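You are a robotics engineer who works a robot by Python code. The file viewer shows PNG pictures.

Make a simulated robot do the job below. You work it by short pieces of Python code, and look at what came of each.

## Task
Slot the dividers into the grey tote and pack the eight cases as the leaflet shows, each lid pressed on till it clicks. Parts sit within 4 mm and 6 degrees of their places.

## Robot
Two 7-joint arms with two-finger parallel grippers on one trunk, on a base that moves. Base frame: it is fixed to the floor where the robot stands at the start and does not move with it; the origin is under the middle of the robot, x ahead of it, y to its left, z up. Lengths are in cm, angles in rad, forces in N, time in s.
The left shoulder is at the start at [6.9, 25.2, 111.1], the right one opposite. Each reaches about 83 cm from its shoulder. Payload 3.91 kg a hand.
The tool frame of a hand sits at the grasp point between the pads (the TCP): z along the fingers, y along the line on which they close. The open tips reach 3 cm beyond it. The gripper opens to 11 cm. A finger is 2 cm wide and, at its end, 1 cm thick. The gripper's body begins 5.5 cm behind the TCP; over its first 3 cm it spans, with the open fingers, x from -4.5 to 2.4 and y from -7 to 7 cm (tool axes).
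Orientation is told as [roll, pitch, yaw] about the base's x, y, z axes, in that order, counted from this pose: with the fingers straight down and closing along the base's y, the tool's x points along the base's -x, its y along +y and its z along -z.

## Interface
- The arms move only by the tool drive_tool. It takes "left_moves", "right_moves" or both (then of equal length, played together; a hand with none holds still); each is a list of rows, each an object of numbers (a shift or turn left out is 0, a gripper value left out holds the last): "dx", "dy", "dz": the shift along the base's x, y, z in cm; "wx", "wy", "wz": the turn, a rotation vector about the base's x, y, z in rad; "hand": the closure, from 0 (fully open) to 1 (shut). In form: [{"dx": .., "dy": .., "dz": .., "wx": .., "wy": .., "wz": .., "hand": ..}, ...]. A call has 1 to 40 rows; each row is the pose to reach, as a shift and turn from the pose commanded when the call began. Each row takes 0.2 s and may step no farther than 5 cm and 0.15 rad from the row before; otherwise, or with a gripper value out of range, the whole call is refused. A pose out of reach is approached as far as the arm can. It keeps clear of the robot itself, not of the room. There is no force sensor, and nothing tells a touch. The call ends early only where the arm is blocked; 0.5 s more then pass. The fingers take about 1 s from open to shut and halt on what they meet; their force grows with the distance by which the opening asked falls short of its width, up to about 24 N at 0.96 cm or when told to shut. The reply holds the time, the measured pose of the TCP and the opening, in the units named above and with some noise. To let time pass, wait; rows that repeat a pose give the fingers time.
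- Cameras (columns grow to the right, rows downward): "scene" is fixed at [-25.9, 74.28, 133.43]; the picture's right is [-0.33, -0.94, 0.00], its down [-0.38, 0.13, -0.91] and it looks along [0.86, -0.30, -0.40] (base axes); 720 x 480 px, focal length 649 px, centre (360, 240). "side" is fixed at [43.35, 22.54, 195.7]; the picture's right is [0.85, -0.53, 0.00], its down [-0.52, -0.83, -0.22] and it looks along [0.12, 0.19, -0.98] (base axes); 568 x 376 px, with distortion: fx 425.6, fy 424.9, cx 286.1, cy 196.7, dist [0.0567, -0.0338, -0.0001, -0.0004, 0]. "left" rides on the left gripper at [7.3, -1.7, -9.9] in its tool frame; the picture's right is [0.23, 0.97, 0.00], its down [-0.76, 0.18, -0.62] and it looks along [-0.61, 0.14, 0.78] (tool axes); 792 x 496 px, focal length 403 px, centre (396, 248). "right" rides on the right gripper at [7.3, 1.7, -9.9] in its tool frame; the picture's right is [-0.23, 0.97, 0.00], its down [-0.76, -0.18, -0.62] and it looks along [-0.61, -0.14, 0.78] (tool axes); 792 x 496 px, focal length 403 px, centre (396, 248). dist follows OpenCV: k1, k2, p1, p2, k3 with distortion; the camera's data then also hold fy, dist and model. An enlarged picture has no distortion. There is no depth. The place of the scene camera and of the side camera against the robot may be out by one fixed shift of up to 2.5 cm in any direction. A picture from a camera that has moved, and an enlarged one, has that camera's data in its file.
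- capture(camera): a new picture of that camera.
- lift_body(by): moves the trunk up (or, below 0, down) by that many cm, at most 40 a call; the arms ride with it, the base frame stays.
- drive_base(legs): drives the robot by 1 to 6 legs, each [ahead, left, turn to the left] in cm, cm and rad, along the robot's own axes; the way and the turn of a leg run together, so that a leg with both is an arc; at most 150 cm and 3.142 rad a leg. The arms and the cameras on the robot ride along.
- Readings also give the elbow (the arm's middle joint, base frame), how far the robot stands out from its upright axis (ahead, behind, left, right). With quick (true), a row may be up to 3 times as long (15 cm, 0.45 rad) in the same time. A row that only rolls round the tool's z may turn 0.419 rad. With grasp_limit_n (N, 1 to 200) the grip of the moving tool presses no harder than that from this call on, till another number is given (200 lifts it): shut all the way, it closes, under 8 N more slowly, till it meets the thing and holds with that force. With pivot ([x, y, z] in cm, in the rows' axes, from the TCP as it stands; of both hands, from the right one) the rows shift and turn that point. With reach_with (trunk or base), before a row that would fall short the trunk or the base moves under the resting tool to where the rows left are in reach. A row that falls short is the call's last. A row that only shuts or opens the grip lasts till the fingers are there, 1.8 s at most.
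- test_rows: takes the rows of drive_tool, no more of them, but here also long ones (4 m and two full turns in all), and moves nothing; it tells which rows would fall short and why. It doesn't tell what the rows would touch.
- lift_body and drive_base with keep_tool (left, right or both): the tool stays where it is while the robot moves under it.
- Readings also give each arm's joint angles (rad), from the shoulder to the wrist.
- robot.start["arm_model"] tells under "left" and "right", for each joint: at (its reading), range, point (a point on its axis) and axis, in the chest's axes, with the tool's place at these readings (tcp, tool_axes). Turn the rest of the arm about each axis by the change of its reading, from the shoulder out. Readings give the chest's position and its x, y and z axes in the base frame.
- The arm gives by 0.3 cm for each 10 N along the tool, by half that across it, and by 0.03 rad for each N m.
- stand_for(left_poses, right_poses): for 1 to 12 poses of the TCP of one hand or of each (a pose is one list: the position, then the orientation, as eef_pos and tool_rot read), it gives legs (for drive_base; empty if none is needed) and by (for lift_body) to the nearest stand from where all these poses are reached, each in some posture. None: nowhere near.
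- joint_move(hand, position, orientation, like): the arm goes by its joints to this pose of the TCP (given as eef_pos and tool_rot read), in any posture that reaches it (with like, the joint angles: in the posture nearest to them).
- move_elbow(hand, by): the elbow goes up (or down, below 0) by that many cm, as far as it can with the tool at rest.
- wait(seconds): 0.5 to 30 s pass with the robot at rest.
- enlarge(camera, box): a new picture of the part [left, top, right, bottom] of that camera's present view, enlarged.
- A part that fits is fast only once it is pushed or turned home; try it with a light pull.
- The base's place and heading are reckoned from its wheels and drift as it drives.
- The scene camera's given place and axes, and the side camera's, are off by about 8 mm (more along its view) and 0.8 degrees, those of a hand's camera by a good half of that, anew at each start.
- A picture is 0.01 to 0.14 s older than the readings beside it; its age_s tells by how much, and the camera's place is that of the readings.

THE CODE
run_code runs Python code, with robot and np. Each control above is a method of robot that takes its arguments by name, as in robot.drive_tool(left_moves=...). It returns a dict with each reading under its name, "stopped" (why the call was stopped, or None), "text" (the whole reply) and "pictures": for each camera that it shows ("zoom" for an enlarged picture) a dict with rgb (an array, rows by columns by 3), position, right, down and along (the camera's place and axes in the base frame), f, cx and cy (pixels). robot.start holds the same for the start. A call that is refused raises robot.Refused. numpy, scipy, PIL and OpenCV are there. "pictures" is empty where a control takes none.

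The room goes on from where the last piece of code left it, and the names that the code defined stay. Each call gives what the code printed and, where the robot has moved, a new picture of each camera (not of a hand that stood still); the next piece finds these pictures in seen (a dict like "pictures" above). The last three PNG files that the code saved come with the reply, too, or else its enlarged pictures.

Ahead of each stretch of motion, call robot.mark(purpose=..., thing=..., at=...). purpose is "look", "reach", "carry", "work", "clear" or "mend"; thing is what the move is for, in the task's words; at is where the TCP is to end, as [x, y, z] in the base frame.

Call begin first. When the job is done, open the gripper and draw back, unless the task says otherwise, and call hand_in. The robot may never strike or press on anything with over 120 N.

Request:
begin()

```text
The code runs in /workdir/runs/start0.
time_s: 0.0
left_eef_pos: [21.27, 29.74, 117.4]
left_tool_rot: [0.0, 0.001, -0.001]
left_finger_gap: 11.02
left_joint angles: [0.777, 2.026, 0.672, 2.382, -0.548, 1.78, -2.11]
left_elbow: [4.64, 54.37, 127.35]
right_eef_pos: [36.31, 3.69, 112.42]
right_tool_rot: [0.001, 0.0, -0.001]
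right_finger_gap: 10.98
right_joint angles: [2.351, 0.091, -1.223, 1.738, -1.223, 1.876, -1.391]
right_elbow: [38.56, -25.4, 121.06]
trunk travel left (down, up): [-37.5, 13.9]
robot x, y, heading: [0.41, -0.37, -0.003]
stands out: [45.4, 30.0, 61.9, 32.0]
chest position: [5.1, 0.02, 112.03]
chest axes: [[0.8749, 0.0, -0.4843], [0.0, 1.0, 0.0], [0.4843, 0.0, 0.8749]]
at 0 s; pictures: scene, right, left, side
```

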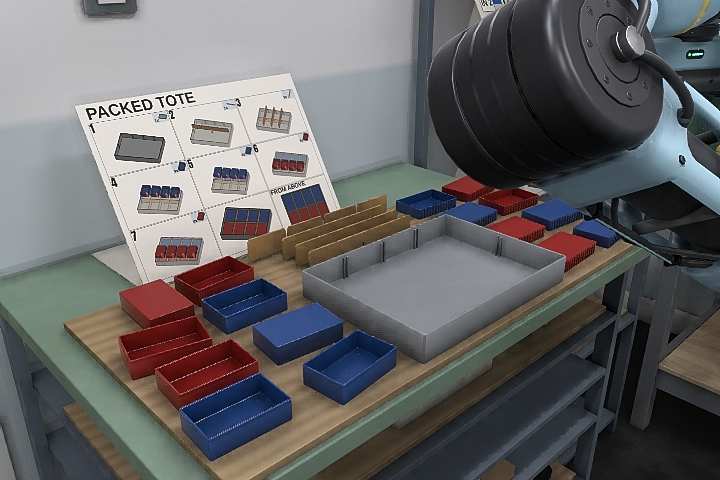

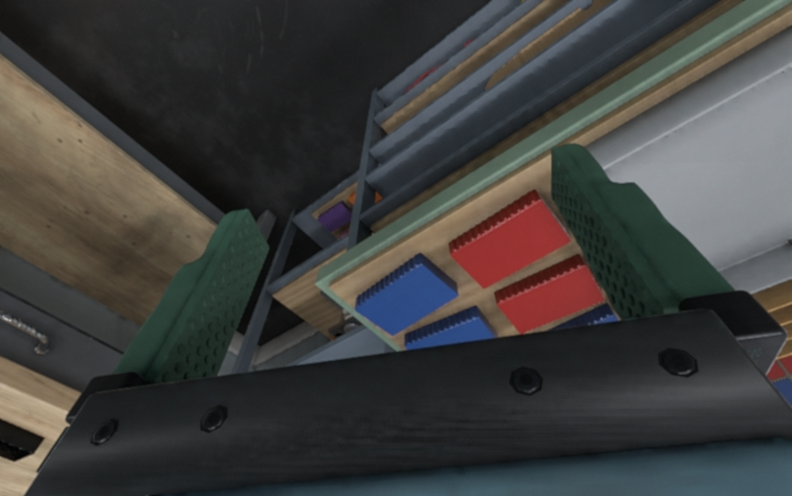

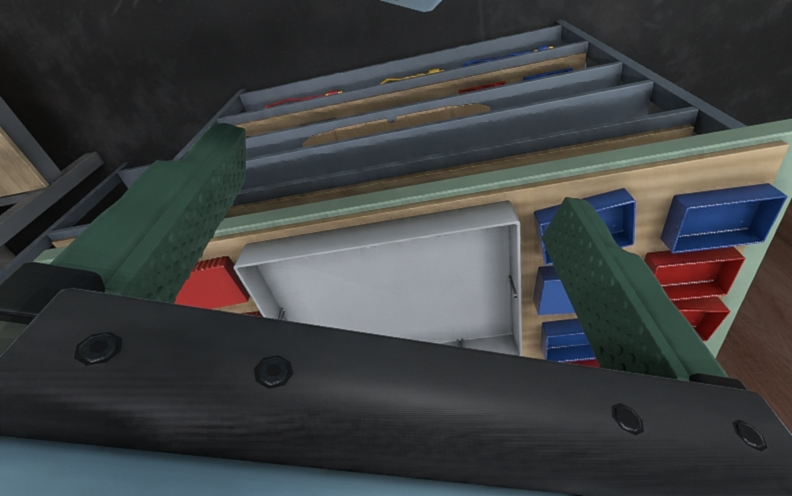

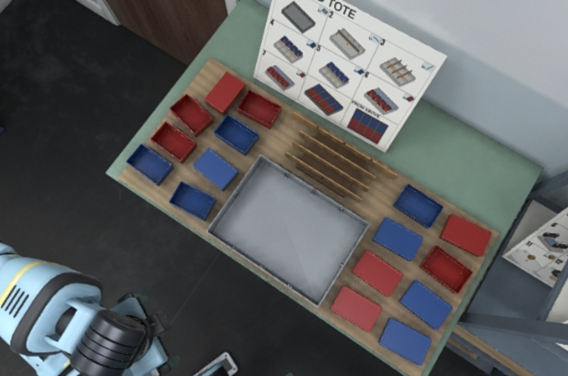

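```python
from PIL import Image
import cv2, os
print(robot.start.keys())
for k,v in robot.start['pictures'].items():
    print(k, {a:(b if a!='rgb' else b.shape) for a,b in v.items()})
print(robot.start['arm_model'])
def save(p,name):
    Image.fromarray(p['rgb'] if isinstance(p,dict) else p).save(name)
r=robot.enlarge(camera='scene',box=[70,60,350,300])
print(r.keys()); print(r['text'])
z=r['pictures']['zoom']; print({a:(b if a!='rgb' else b.shape) for a,b in z.items()})
save(z,'a.png')
r=robot.enlarge(camera='side',box=[240,0,460,160])
save(r['pictures']['zoom'],'b.png')
```

```text
dict_keys(['stopped', 'text', 'time_s', 'left_eef_pos', 'left_tool_rot', 'left_finger_gap', 'left_joint angles', 'left_elbow', 'right_eef_pos', 'right_tool_rot', 'right_finger_gap', 'right_joint angles', 'right_elbow', 'trunk travel left (down, up)', 'robot x, y, heading', 'stands out', 'chest position', 'chest axes', 'pictures', 'arm_model'])
scene {'position': array([-25.9 ,  74.28, 133.43]), 'right': array([-0.3313, -0.9435,  0.    ]), 'down': array([-0.3809,  0.1337, -0.9149]), 'along': array([ 0.8632, -0.3031, -0.4037]), 'f': 649.2, 'cx': 360.0, 'cy': 240.0, 'age_s': 0.039, 'rgb': (480, 720, 3)}
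right {'position': array([ 29.15,   5.36, 122.18]), 'right': array([ 2.282e-01,  9.736e-01, -5.000e-04]), 'down': array([ 0.7615, -0.1782,  0.6231]), 'along': array([ 0.6066, -0.1426, -0.7821]), 'f': 403.4, 'cx': 396.0, 'cy': 248.0, 'age_s': 0.038, 'rgb': (496, 792, 3)}
left {'position': array([ 13.93,  28.01, 127.15]), 'right': array([-0.226 ,  0.9741,  0.    ]), 'down': array([0.7621, 0.1767, 0.623 ]), 'along': array([ 0.6068,  0.1407, -0.7823]), 'f': 403.4, 'cx': 396.0, 'cy': 248.0, 'age_s': 0.042, 'rgb': (496, 792, 3)}
side {'position': array([ 43.35,  22.54, 195.7 ]), 'right': array([ 0.8479, -0.5301,  0.    ]), 'down': array([-0.5173, -0.8274, -0.2185]), 'along': array([ 0.1158,  0.1853, -0.9758]), 'f': 425.6, 'cx': 286.1, 'cy': 196.7, 'fy': 424.9, 'dist': array([ 0.0567, -0.0338, -0.0001, -0.0004,  0.    ]), 'model': 'radial', 'age_s': 0.026, 'rgb': (376, 568, 3)}
{'left': {'at': [0.77667, 2.02598, 0.67195, 2.38185, -0.54891, 1.78076, -2.10958], 'range': [[-1.15192, 2.96706], [-0.40143, 2.56563], [-2.56563, 2.56563], [0.03491, 2.51327], [-2.86234, 2.86234], [-2.00713, 2.00713], [-3.00197, 3.00197]], 'point': [[2.0, 18.2, 0.0], [2.0, 25.2, 0.0], [-1.08, 34.17, 3.13], [-7.75, 54.27, 13.28], [-4.71, 47.28, 20.17], [2.35, 29.74, 29.05], [5.01, 29.74, 24.23]], 'axis': [[0.0, -1.0, 0.0], [0.7133, 0.0, 0.7009], [0.3081, -0.8982, -0.3136], [0.9367, 0.344, -0.065], [-0.3379, 0.8397, -0.4252], [0.7513, 0.5127, 0.4155], [-0.484, 0.0001, 0.875]], 'slides': [False, False, False, False, False, False, False], 'tcp': [11.55, 29.73, 12.42], 'tool_axes': [[-0.875, 0.0004, -0.484], [0.0004, 1.0, 0.0001], [0.484, -0.0001, -0.875]]}, 'right': {'at': [2.35096, 0.08988, -1.224, 1.73817, -1.224, 1.87553, -1.39068], 'range': [[-1.15192, 2.96706], [-0.40143, 2.56563], [-2.56563, 2.56563],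 [0.03491, 2.51327], [-2.86234, 2.86234], [-2.00713, 2.00713], [-3.00197, 3.00197]], 'point': [[2.0, -18.2, 0.0], [2.0, -25.2, 0.0], [9.07, -26.1, 6.99], [25.02, -25.38, 24.22], [24.13, -15.95, 28.21], [17.98, 3.66, 31.97], [20.64, 3.66, 27.16]], 'axis': [[0.0, -1.0, 0.0], [0.7034, 0.0, -0.7108], [0.7079, -0.0898, 0.7006], [-0.6832, -0.3386, 0.647], [-0.2945, 0.9385, 0.1801], [-0.8606, -0.1786, -0.4769], [0.4847, 0.0003, -0.8747]], 'slides': [False, False, False, False, False, False, False], 'tcp': [27.19, 3.66, 15.35], 'tool_axes': [[-0.8747, 0.0005, -0.4847], [0.0003, 1.0, 0.0005], [0.4847, 0.0003, -0.8747]]}}
dict_keys(['stopped', 'text', '2.00 times; it has an f, cx and cy of its own', 'pictures'])
2.00 times; it has an f, cx and cy of its own
{'position': array([-25.9 ,  74.28, 133.43]), 'right': array([-0.3313, -0.9435,  0.    ]), 'down': array([-0.3809,  0.1337, -0.9149]), 'along': array([ 0.8632, -0.3031, -0.4037]), 'f': 1298.3, 'cx': 660.0, 'cy': 360.0, 'age_s': 0.039, 'rgb': (480, 720, 3)}
at 0 s; pictures: a.png, b.png
```

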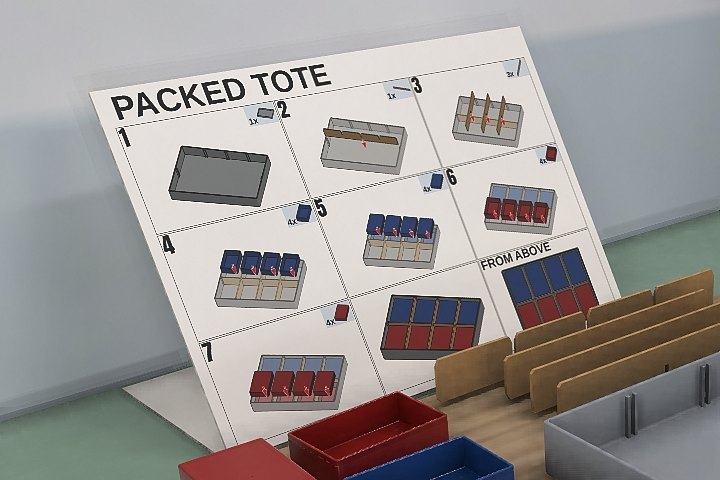

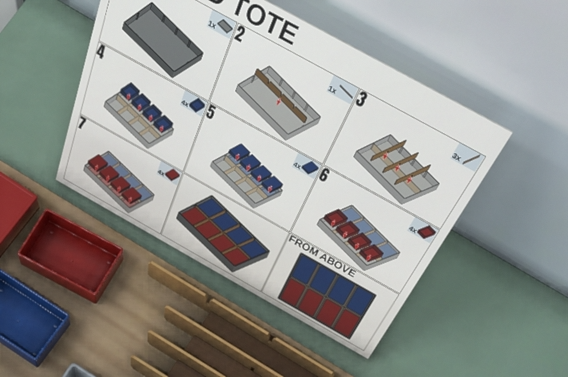

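```python
def zoom(cam,box,name=None):
    r=robot.enlarge(camera=cam,box=box); z=r['pictures']['zoom']
    if name: save(z,name)
    return z
zoom('scene',[105,100,225,180],'a.png')
zoom('scene',[200,75,320,155],'b.png')
zoom('scene',[115,150,265,230],'c.png')
```

```text
at 0 s; pictures: a.png, b.png, c.png
```

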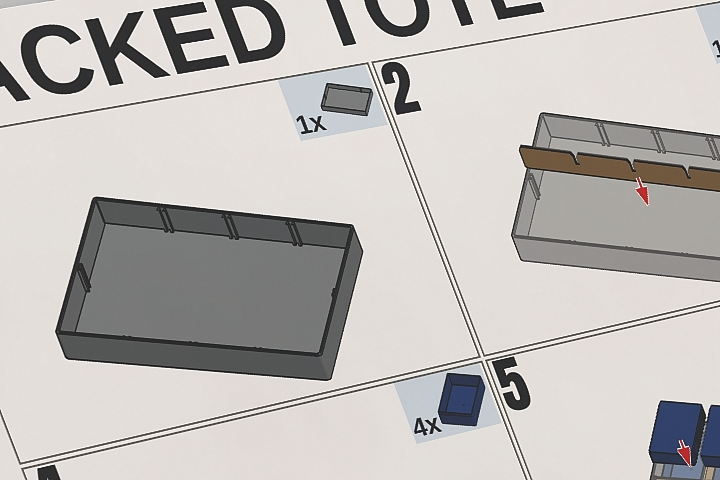

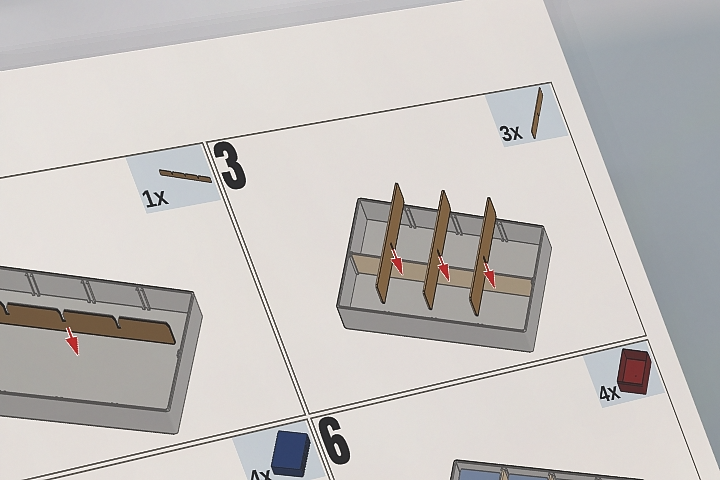

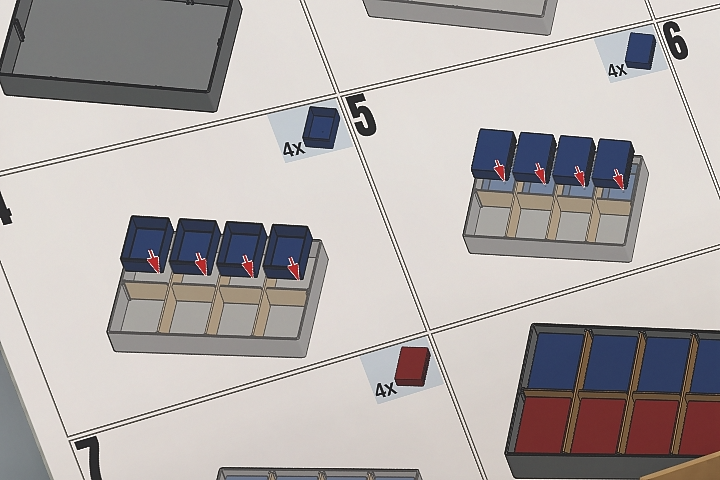

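```python
zoom('scene',[215,115,335,195],'a.png')
zoom('scene',[130,195,280,285],'b.png')
zoom('scene',[235,170,415,290],'c.png')
```

```text
at 0 s; pictures: a.png, b.png, c.png
```

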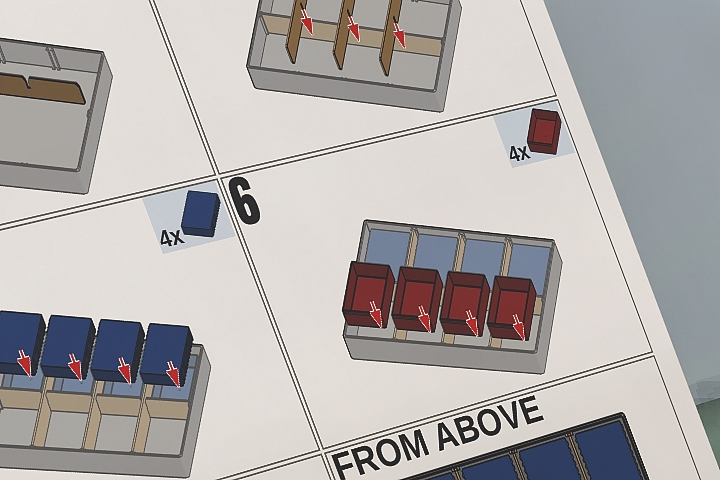

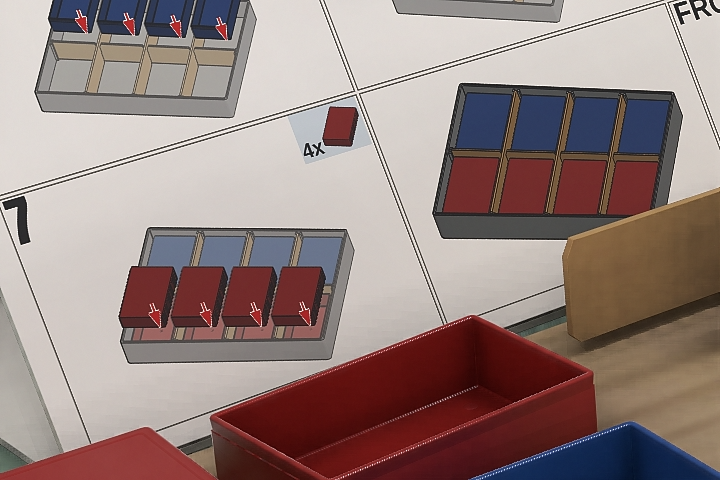

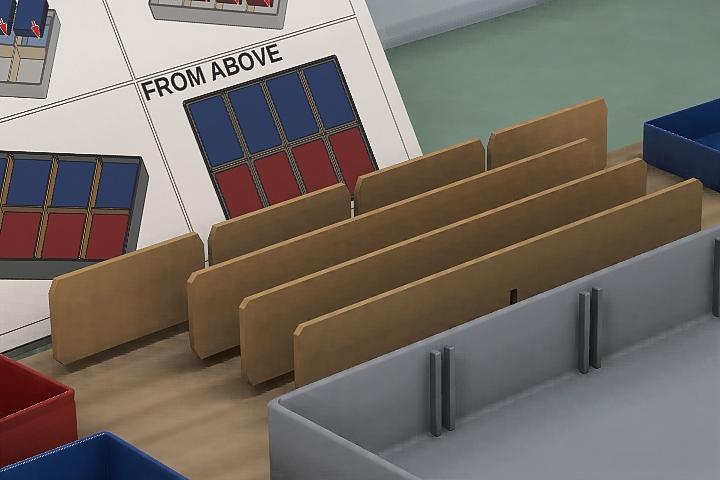

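```python
zoom('scene',[110,245,320,385],'a.png')
zoom('scene',[170,310,410,470],'b.png')
zoom('scene',[390,160,630,320],'c.png')
```

```text
at 0 s; pictures: a.png, b.png, c.png
```

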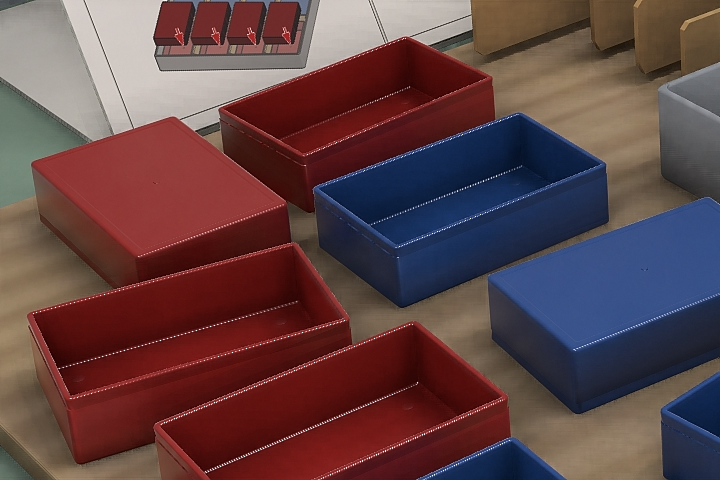

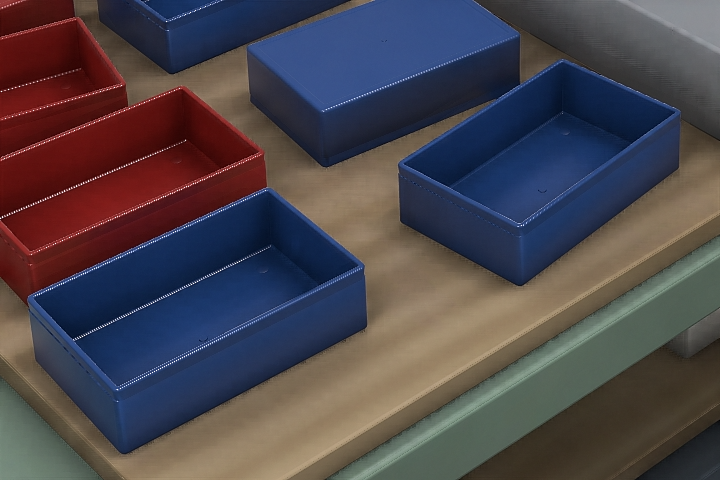

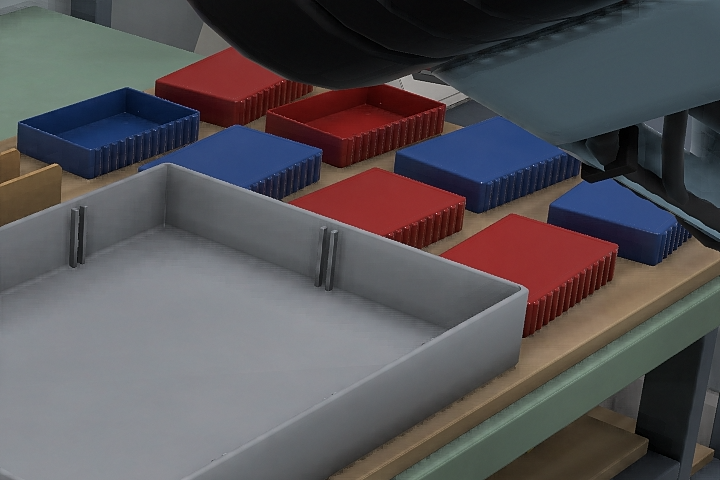

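```python
zoom('side',[100,60,340,230],'a.png')
zoom('side',[310,175,520,376],'b.png')
zoom('side',[190,100,420,310],'c.png')
```

```text
at 0 s; pictures: a.png, b.png, c.png
```

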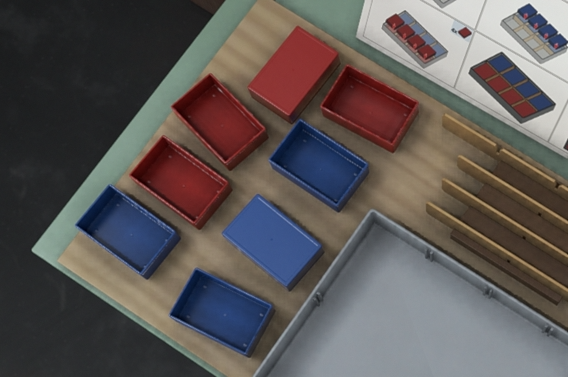

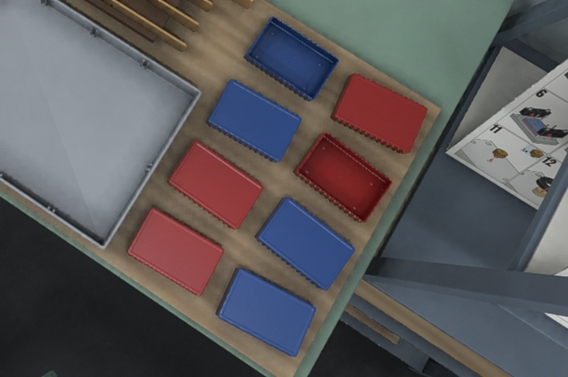

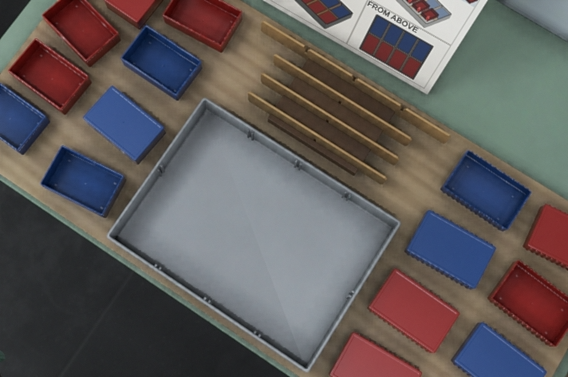

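```python
np.set_printoptions(precision=2,suppress=True,linewidth=160)
P0=robot.start['pictures']
def ray(p,uv):
    u,v=uv
    if 'dist' in p and p.get('dist') is not None:
        K=np.array([[p['f'],0,p['cx']],[0,p['fy'],p['cy']],[0,0,1.]])
        x,y=cv2.undistortPoints(np.array([[[u,v]]],float),K,np.array(p['dist']))[0,0]
    else:
        x=(u-p['cx'])/p['f']; y=(v-p['cy'])/p.get('fy',p['f'])
    d=x*np.array(p['right'])+y*np.array(p['down'])+np.array(p['along'])
    return np.array(p['position'],float),d/np.linalg.norm(d)
def tri(obs):
    A=np.zeros((3,3));b=np.zeros(3);rs=[]
    for p,uv in obs:
        o,d=ray(p,uv);M=np.eye(3)-np.outer(d,d);A+=M;b+=M@o;rs.append((o,M))
    X=np.linalg.solve(A,b)
    return X,[round(float(np.linalg.norm(M@(X-o))),2) for o,M in rs]
def onz(p,uv,z):
    o,d=ray(p,uv);return o+d*(z-o[2])/d[2]
def proj(p,X):
    X=np.atleast_2d(X)-np.array(p['position'])
    x=X@np.array(p['right']);y=X@np.array(p['down']);z=X@np.array(p['along'])
    x=x/z;y=y/z
    if p.get('dist') is not None:
        k1,k2,p1,p2,k3=p['dist'];r2=x*x+y*y;k=1+k1*r2+k2*r2*r2+k3*r2**3
        x,y=x*k+2*p1*x*y+p2*(r2+2*x*x),y*k+p1*(r2+2*y*y)+2*p2*x*y
    return np.stack([p['f']*x+p['cx'],p.get('fy',p['f'])*y+p['cy']],1)
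S,D=P0['scene'],P0['side']
for a,b in [((303,270),(262,155)),((447,214),(370,224)),((566,256),(319,306)),((424,335),(208,231)),((64,322),(212,57))]:
    print(tri([(S,a),(D,b)]))
L=P0['left']
print(tri([(S,(424,335)),(D,(208,231)),(L,(520,221))]),tri([(S,(566,256)),(D,(319,306)),(L,(235,265))]))
zs=zoom('scene',[290,200,590,400],'a.png')
zl=zoom('left',[396,150,792,398],'b.png')
```

```text
(array([56.13, 54.51, 91.77]), [0.32, 0.32])
(array([69.32, 25.11, 91.69]), [0.43, 0.43])
(array([48.07, 15.47, 91.42]), [0.3, 0.3])
(array([34.75, 45.01, 91.44]), [0.19, 0.19])
(array([59.75, 87.39, 87.66]), [0.42, 0.42])
(array([34.51, 45.43, 91.98]), [0.53, 0.51, 0.77]) (array([48.05, 15.94, 91.56]), [0.66, 0.29, 0.77])
at 0 s; pictures: a.png, b.png
```

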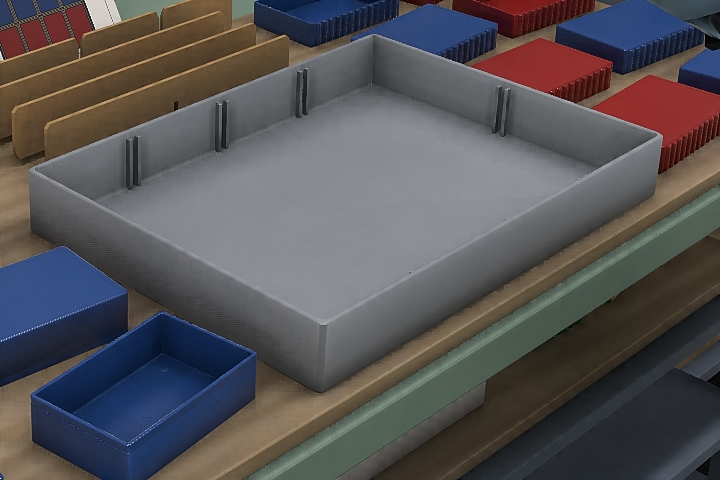

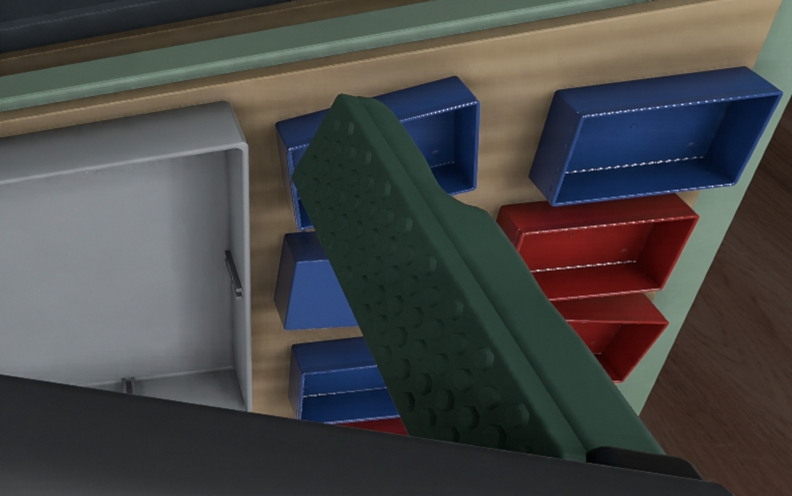

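```python
th0=np.radians(24.0)
def Rz(a): 
    c,s=np.cos(a),np.sin(a);return np.array([[c,-s,0],[s,c,0],[0,0,1.]])
def tiles(cam,box,k,W,H):
    out=[];w,h=W/k,H/k
    nx=int(np.ceil((box[2]-box[0])/(w*0.9)));ny=int(np.ceil((box[3]-box[1])/(h*0.9)))
    for x in np.linspace(box[0],box[2]-w,nx):
        for y in np.linspace(box[1],box[3]-h,ny):
            out.append(zoom(cam,[float(x),float(y),float(x+w),float(y+h)]))
    return out
def mosaic(ts):
    f=ts[0]['f']
    xs=[-t['cx'] for t in ts];ys=[-t['cy'] for t in ts]
    x0,y0=min(xs),min(ys);H,W=ts[0]['rgb'].shape[:2]
    WW=int(max(xs)-x0+W);HH=int(max(ys)-y0+H)
    acc=np.zeros((HH,WW,3),np.float32);wt=np.zeros((HH,WW,1),np.float32)
    wx=np.minimum(np.arange(W)+1,W-np.arange(W));wy=np.minimum(np.arange(H)+1,H-np.arange(H))
    w=np.minimum(np.minimum(wx[None],wy[:,None]),30).astype(np.float32)**2
    for t in ts:
        s=f/t['f']
        M=np.array([[s,0,-t['cx']*s-x0],[0,s,-t['cy']*s-y0]])
        a=cv2.warpAffine(t['rgb'].astype(np.float32)*w[...,None],M,(WW,HH),flags=cv2.INTER_LINEAR)
        b=cv2.warpAffine(w,M,(WW,HH),flags=cv2.INTER_LINEAR)
        acc+=a;wt+=b[...,None]
    m={k:v for k,v in ts[0].items() if k!='rgb'};m['cx']=-x0;m['cy']=-y0
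    m['rgb']=(acc/np.maximum(wt,1e-6)).clip(0,255).astype(np.uint8);return m
ts=tiles('side',[100,50,510,376],6,568,376)
print(len(ts),[ (round(t['f'],1),round(t['cx'],1),round(t['cy'],1)) for t in ts[:6]], ts[0].keys(), ts[0]['along'],ts[5]['along'])
MD0=mosaic(ts);print(MD0['rgb'].shape)
def ortho(p,z,ur,vr,s=15,th=th0,grid=5):
    us=np.arange(ur[1],ur[0],-1/s);vs=np.arange(vr[1],vr[0],-1/s)
    V,U=np.meshgrid(vs,us);X=np.stack([U.ravel(),V.ravel(),np.full(U.size,z)],1)@Rz(th).T
    uv=proj(p,X).astype(np.float32).reshape(*U.shape,2)
    im=cv2.remap(p['rgb'],uv[...,0],uv[...,1],cv2.INTER_LINEAR)
    if grid:
        for u in np.arange(np.ceil(ur[0]/grid)*grid,ur[1],grid):
            y=int(round((ur[1]-u)*s));cv2.line(im,(0,y),(12,y),(255,255,0),1);cv2.putText(im,'%g'%u,(14,y+4),0,0.4,(255,255,0),1)
        for v in np.arange(np.ceil(vr[0]/grid)*grid,vr[1],grid):
            x=int(round((vr[1]-v)*s));cv2.line(im,(x,0),(x,12),(255,255,0),1);cv2.putText(im,'%g'%v,(x-8,24),0,0.4,(255,255,0),1)
    return im
save(ortho(MD0,90.5,(42,95),(-42,62),s=14),'a.png')
```

```text
30 [(2563.3, 1110.8, 877.2), (2559.9, 1111.2, 563.4), (2559.9, 1112.0, 248.4), (2559.9, 1111.7, -67.6), (2563.3, 1111.3, -382.1), (2570.2, 1111.6, -696.5)] dict_keys(['position', 'right', 'down', 'along', 'f', 'cx', 'cy', 'age_s', 'rgb']) [ 0.12  0.19 -0.98] [ 0.12  0.19 -0.98]
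(1957, 2450, 3)
at 0 s; pictures: a.png
```

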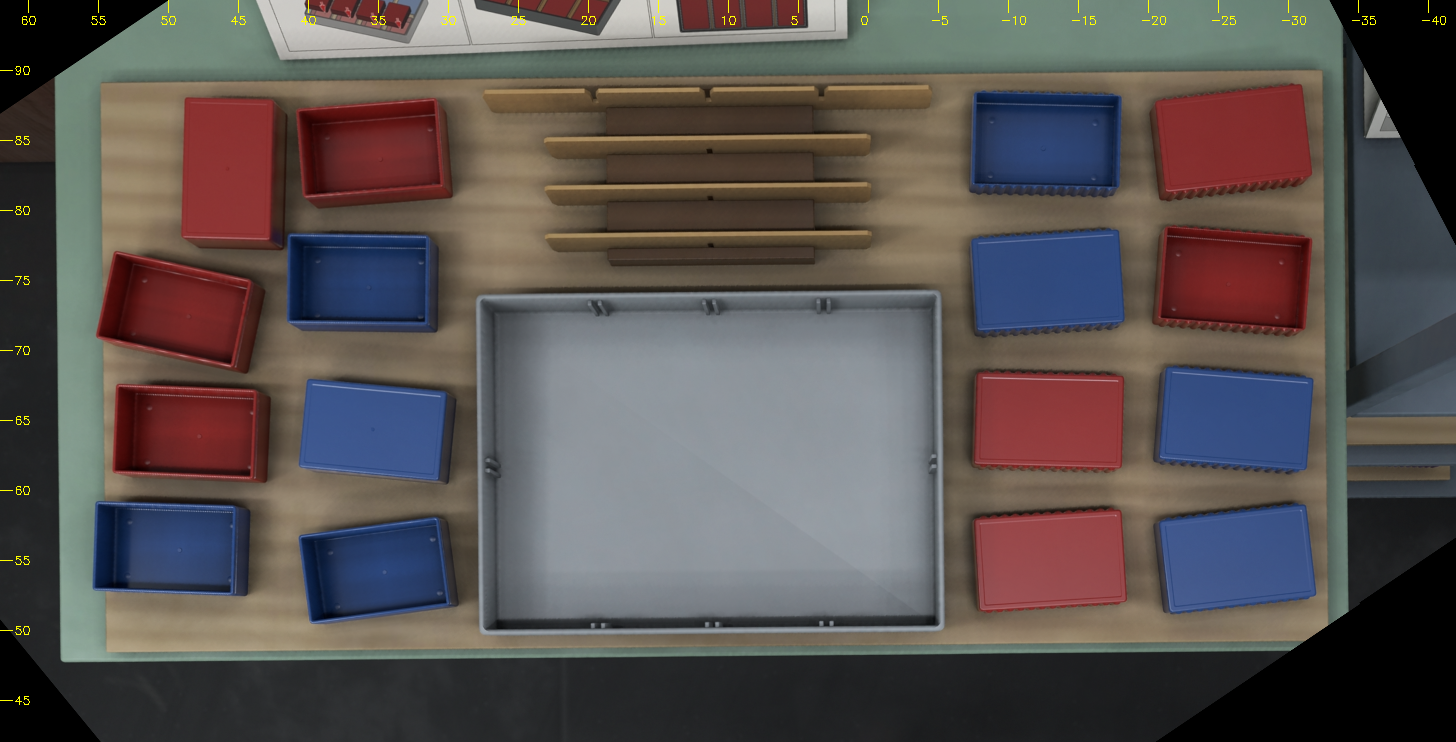

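```python
ts=tiles('scene',[60,160,640,480],6,720,480)
MS0=mosaic(ts);print(MS0['rgb'].shape,MS0['f'],MS0['cx'],MS0['cy'])
def crop(p,box,k=1,name=None,step=None):
    x0,y0,x1,y1=[int(round(b)) for b in box]
    H,W=p['rgb'].shape[:2]
    M=np.array([[k,0,-x0*k+(k-1)/2],[0,k,-y0*k+(k-1)/2]],float)
    im=cv2.warpAffine(p['rgb'],M,(int((x1-x0)*k),int((y1-y0)*k)),flags=cv2.INTER_CUBIC)
    if step:
        for x in range((x0//step+1)*step,x1,step):
            X=int((x-x0)*k+(k-1)/2);cv2.line(im,(X,0),(X,8),(255,255,0),1);cv2.putText(im,str(x),(X-12,20),0,0.38,(255,255,0),1)
        for y in range((y0//step+1)*step,y1,step):
            Y=int((y-y0)*k+(k-1)/2);cv2.line(im,(0,Y),(8,Y),(255,255,0),1);cv2.putText(im,str(y),(10,Y+4),0,0.38,(255,255,0),1)
    if name: save(im,name)
    return im
crop(MS0,[1050,150,2250,750],1,'a.png',100)
crop(MS0,[600,1050,1500,1850],1,'b.png',100)
crop(MS0,[2000,50,3400,750],1,'c.png',100)
```

```text
(1920, 3480, 3) 3894.9 1800.0 480.0
at 0 s; pictures: a.png, b.png, c.png
```

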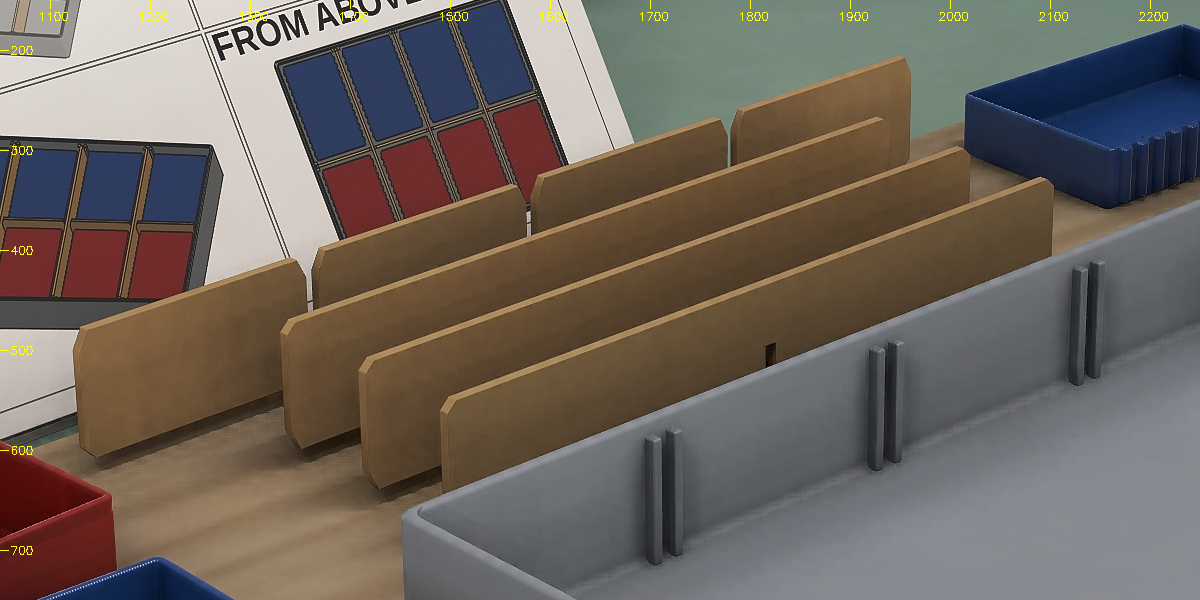

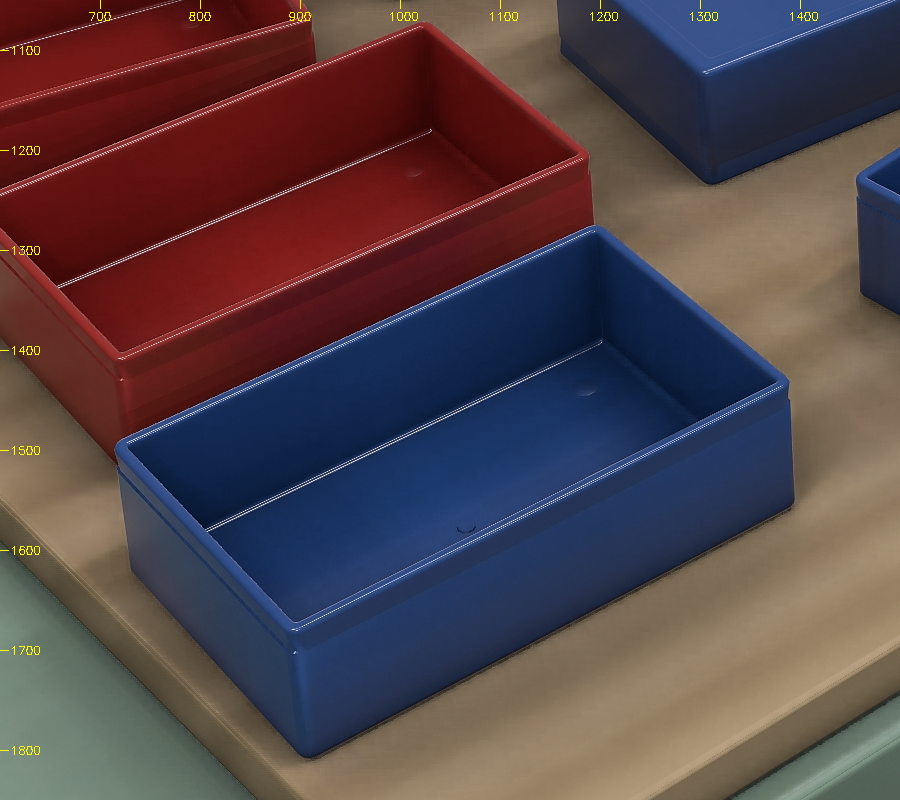

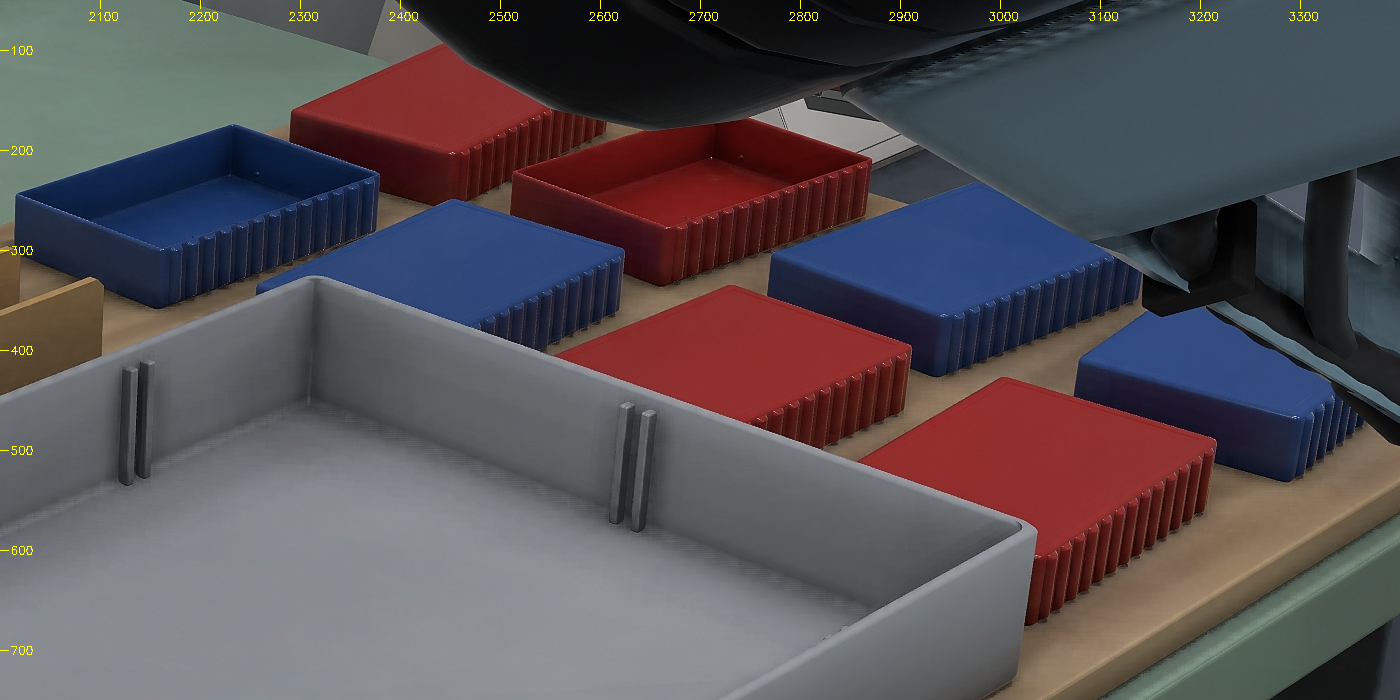

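```python
from scipy.optimize import least_squares
from scipy.spatial.transform import Rotation as Rot
th0=np.radians(24.5)
def T(X): return np.asarray(X)@Rz(th0)   # base->table
def height(p,top,bot,z0):
    B=onz(p,bot,z0)
    f=lambda h:(proj(p,B+[0,0,h[0]])[0]-top)
    r=least_squares(f,[3]);return T(B),r.x[0],r.fun
zb=87.0
print('case',height(MS0,(893,1684),(905,1810),zb),height(MS0,(1390,1432),(1395,1557),zb))
print('lid',height(MS0,(2160,253),(2160,308),zb),height(MS0,(2942,363),(2937,427),zb),height(MS0,(3292,416),(3286,482),zb))
print('tote',height(MS0,(3032,576),(3015,735),zb),height(MS0,(2315,330),(2309,453),zb+.3))
print('rib',height(MS0,(1703,588),(1705,713),zb+.3))
print('div',height(MS0,(1135,476),(1145,607),zb+.3),height(MS0,(1340,469),(1350,598),zb+.3),height(MS0,(1420,505),(1430,640),zb+.3))
c=[T(onz(MS0,q,zb+3.0)) for q in [(714,1497),(1197,1273),(1390,1432),(893,1684)]];print(np.array(c),[np.linalg.norm(c[i]-c[i-1]) for i in range(4)])
c=[T(onz(MS0,q,zb+2.2)) for q in [(2013,194),(2233,123),(2381,172),(2160,253)]];print(np.array(c),[np.linalg.norm(c[i]-c[i-1]) for i in range(4)])
save(ortho(MD0,91.5,(47,92),(-8,30),s=26,th=th0,grid=1),'a.png')
save(ortho(MS0,91.5,(47,92),(-8,30),s=26,th=th0,grid=1),'b.png')
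```

```text
case (array([53.89, 54.18, 87.  ]), np.float64(2.6496368732898894), array([-2.95,  0.35])) (array([53.29, 44.29, 87.  ]), np.float64(2.7810751258861104), array([-1.49,  0.08]))
lid (array([ 85.02, -12.76,  87.  ]), np.float64(1.924069291073357), array([2.18, 0.09])) (array([ 62.  , -22.31,  87.  ]), np.float64(2.095442417959357), array([3.14, 0.4 ])) (array([ 52.65, -26.06,  87.  ]), np.float64(2.0912929335334733), array([4.98, 0.84]))
tote (array([49.76, -5.84, 87.  ]), np.float64(4.501136005765159), array([5.44, 0.77])) (array([73.56, -6.41, 87.3 ]), np.float64(3.9422930474840387), array([1.06, 0.06]))
rib (array([73.57, 18.01, 87.3 ]), np.float64(3.5768204024270354), array([ 0.62, -0.01]))
div (array([88.83, 24.77, 87.3 ]), np.float64(3.912525325302822), array([ 0.13, -0.01])) (array([85.4 , 20.38, 87.3 ]), np.float64(3.8736962622876123), array([ 3.32, -0.17])) (array([81.84, 20.44, 87.3 ]), np.float64(3.979504810063577), array([ 4.22, -0.18]))
[[59.74 54.02 90.  ]
 [59.34 44.09 90.  ]
 [53.03 44.44 90.  ]
 [53.49 54.33 90.  ]] [np.float64(6.265586544178757), np.float64(9.94346477394722), np.float64(6.3111713685276465), np.float64(9.898305274084098)]
[[ 91.78 -12.85  89.2 ]
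 [ 91.52 -23.94  89.2 ]
 [ 84.59 -23.58  89.2 ]
 [ 84.58 -12.14  89.2 ]] [np.float64(7.235885846145463), np.float64(11.095628063514734), np.float64(6.939765838689356), np.float64(11.433499375323224)]
at 0 s; pictures: a.png, b.png
```

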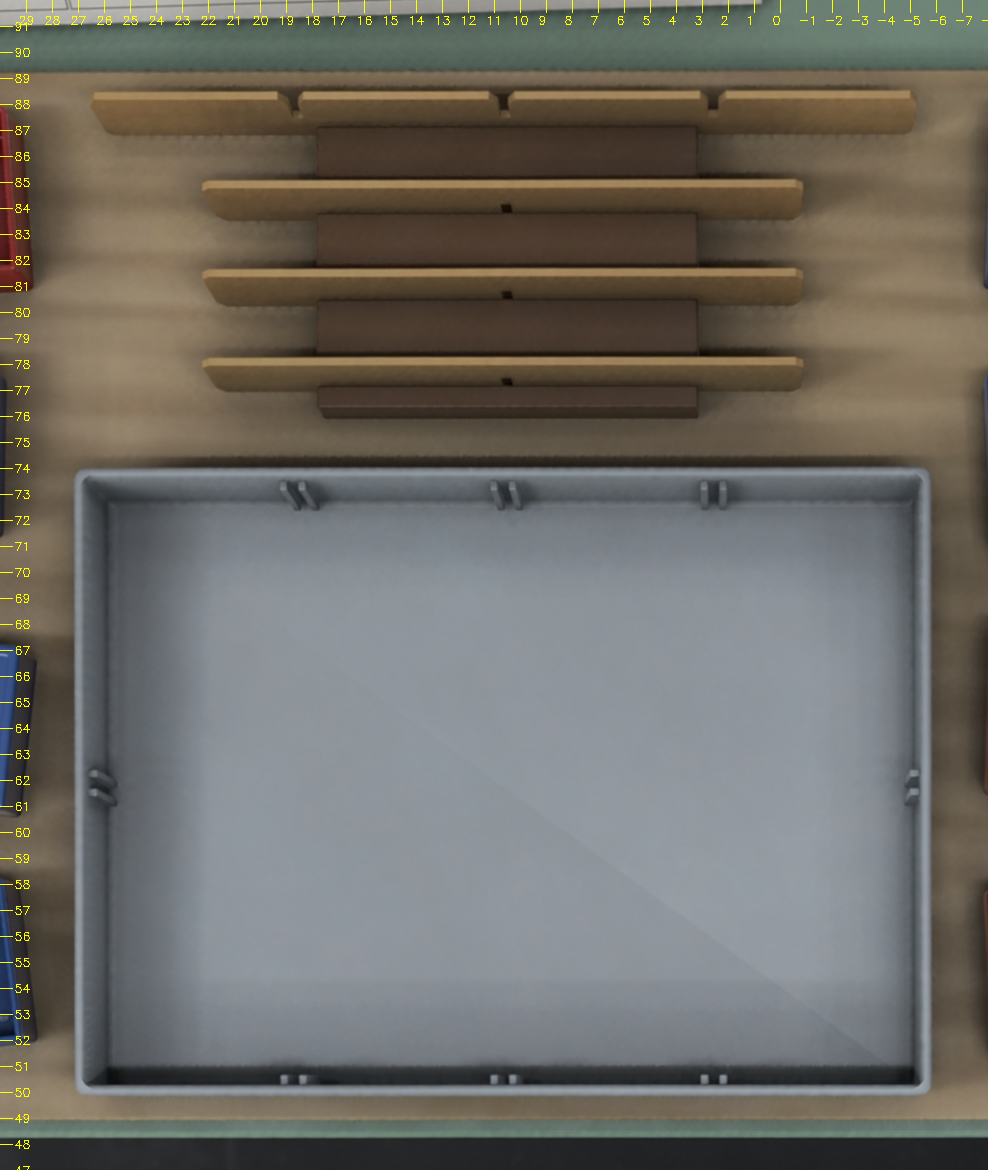

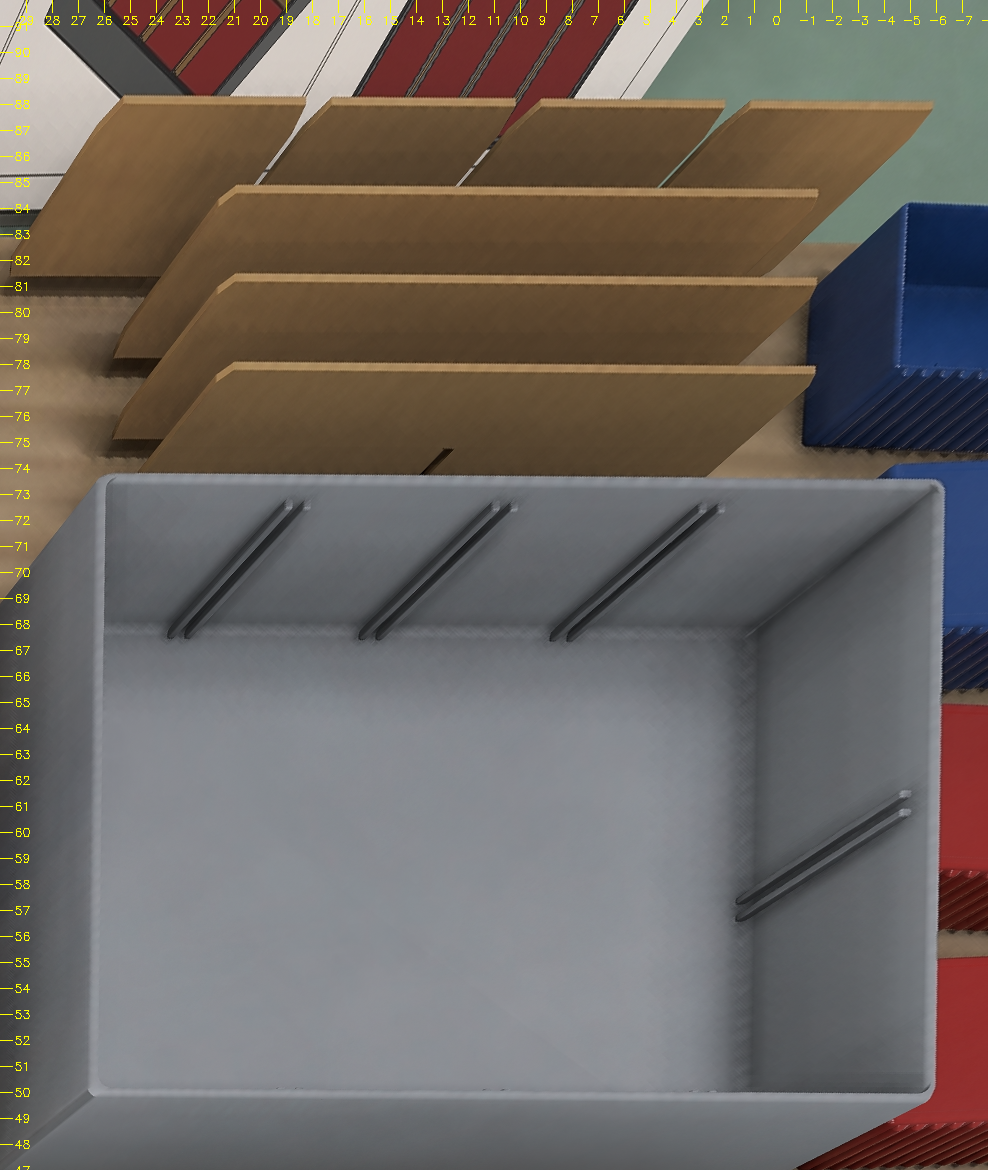

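```python
def B(u,v,z): return (Rz(th0)@np.array([u,v,z],float))
def pose(u,v,z,yaw): return [float(x) for x in B(u,v,z)]+[0.,0.,float(th0+yaw)]
h=np.pi/2
Lp=[pose(83,46,91,0),pose(84,35,91,-h),pose(56,50,91,-h),pose(54,34,91,-h),pose(68,-2,91,0),pose(56,-2,91,0),pose(56,23,91,0),pose(68,23,100,0)]
Rp=[pose(85,-27,91,h),pose(55,-27,91,h),pose(88.3,10.4,92,h),pose(88.3,10.4,100,h),pose(68,23,94,0),pose(56,23,94,0),pose(56,-2,94,0)]
r=robot.stand_for(left_poses=Lp,right_poses=Rp);print(r)
r=robot.stand_for(left_poses=Lp);print(r)
r=robot.stand_for(right_poses=Rp);print(r)
r=robot.stand_for(right_poses=Rp[2:3]);print(r)
zoom('side',[0,200,264,376],'a.png')
zoom('scene',[420,0,720,320],'b.png')
```

```text
{'stopped': None, 'text': 'legs: None\nby: None', 'legs': None, 'by': None, 'pictures': {}}
{'stopped': None, 'text': 'legs: [[7.5, 15.0, 0.0], [0.0, 0.0, -0.262]]\nby: -20.0', 'legs': [[7.5, 15.0, 0.0], [0.0, 0.0, -0.262]], 'by': -20.0, 'pictures': {}}
{'stopped': None, 'text': 'legs: [[7.5, 30.0, 0.0], [0.0, 0.0, 1.047]]\nby: -20.0', 'legs': [[7.5, 30.0, 0.0], [0.0, 0.0, 1.047]], 'by': -20.0, 'pictures': {}}
{'stopped': None, 'text': 'legs: [[15.0, 15.0, 0.0], [0.0, 0.0, 1.047]]\nby: -10.0', 'legs': [[15.0, 15.0, 0.0], [0.0, 0.0, 1.047]], 'by': -10.0, 'pictures': {}}
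at 0 s; pictures: scene, side, a.png, b.png
```

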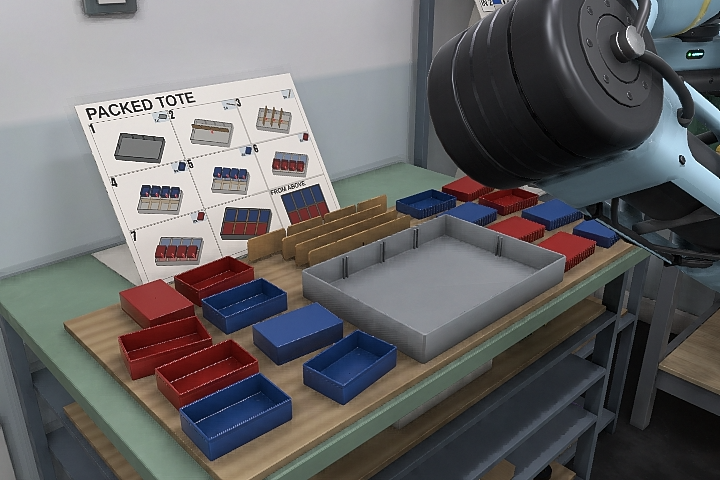

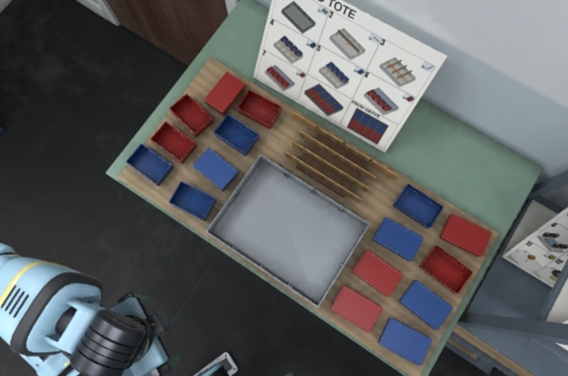

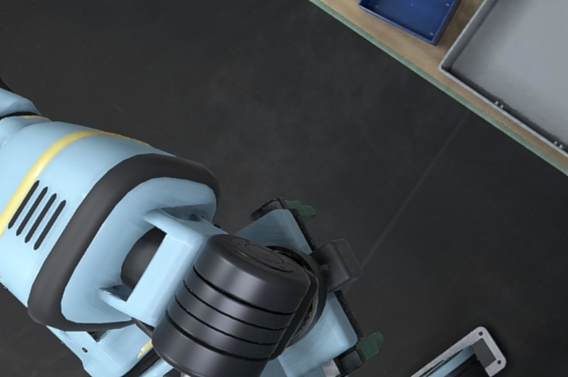

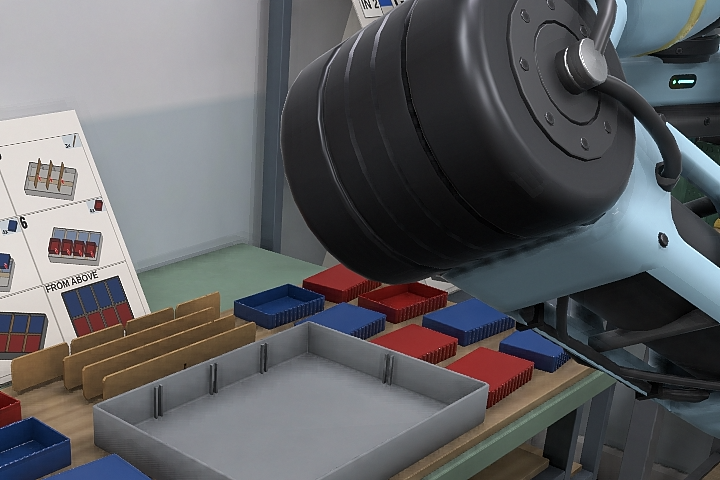

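```python
for z in (5,15,25,35): print(z,onz(D,(226,351),z),onz(D,(238,370),z))
p0=np.array(robot.start['right_eef_pos'])
for tgt in [(55,-25,92),(62,-25,92),(68,-25,92),(74,-25,92),(80,-25,92),(86,-25,92),(60,0,92),(66,0,92),(72,0,92),(78,0,92)]:
    d=np.array(tgt)-p0
    r=robot.test_rows(right_moves=[dict(dx=d[0],dy=d[1],dz=d[2])])
    print(tgt,r['text'])
```

```text
5 [ 9.1  15.56  5.  ] [9.62 6.44 5.  ]
15 [10.9  15.92 15.  ] [11.38  7.28 15.  ]
25 [12.7  16.29 25.  ] [13.15  8.13 25.  ]
35 [14.49 16.66 35.  ] [14.92  8.97 35.  ]
(55, -25, 92) every row is in reach
(62, -25, 92) every row is in reach
(68, -25, 92) every row is in reach
(74, -25, 92) right hand would fall short: row 1 (row 1: joint 7 at its end (1 is at the shoulder); short by 4.1 cm and 0.0 rad; no clear posture reaches the last pose from here; it does with the base 10.0 cm ahead and 0.0 to the left; it does with the tool turned by [0.0, -0.524, 0.0] rad about the base axes; with reach_with the robot looks for a place from which the rows are in reach)
(80, -25, 92) right hand would fall short: row 1 (row 1: the arm is stretched; short by 11.9 cm and 0.0 rad; no clear posture reaches the last pose from here; it does with the base 20.0 cm ahead and 0.0 to the left; with reach_with the robot looks for a place from which the rows are in reach)
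(86, -25, 92) right hand would fall short: row 1 (row 1: the arm is stretched; short by 19.4 cm and 0.0 rad; no clear posture reaches the last pose from here; it does with the base 20.0 cm ahead and 0.0 to the left; with reach_with the robot looks for a place from which the rows are in reach)
(60, 0, 92) every row is in reach
(66, 0, 92) every row is in reach
(72, 0, 92) right hand would fall short: row 1 (row 1: the arm is stretched; short by 7.6 cm and 0.0 rad; no clear posture reaches the last pose from here; it does with the base 20.0 cm ahead and 0.0 to the left; with reach_with the robot looks for a place from which the rows are in reach)
(78, 0, 92) right hand would fall short: row 1 (row 1: the arm would meet the robot's body; short by 14.7 cm and 0.0 rad; no clear posture reaches the last pose from here; it does with the base 20.0 cm ahead and 0.0 to the left; with reach_with the robot looks for a place from which the rows are in reach)
at 0 s; pictures: scene, side
```

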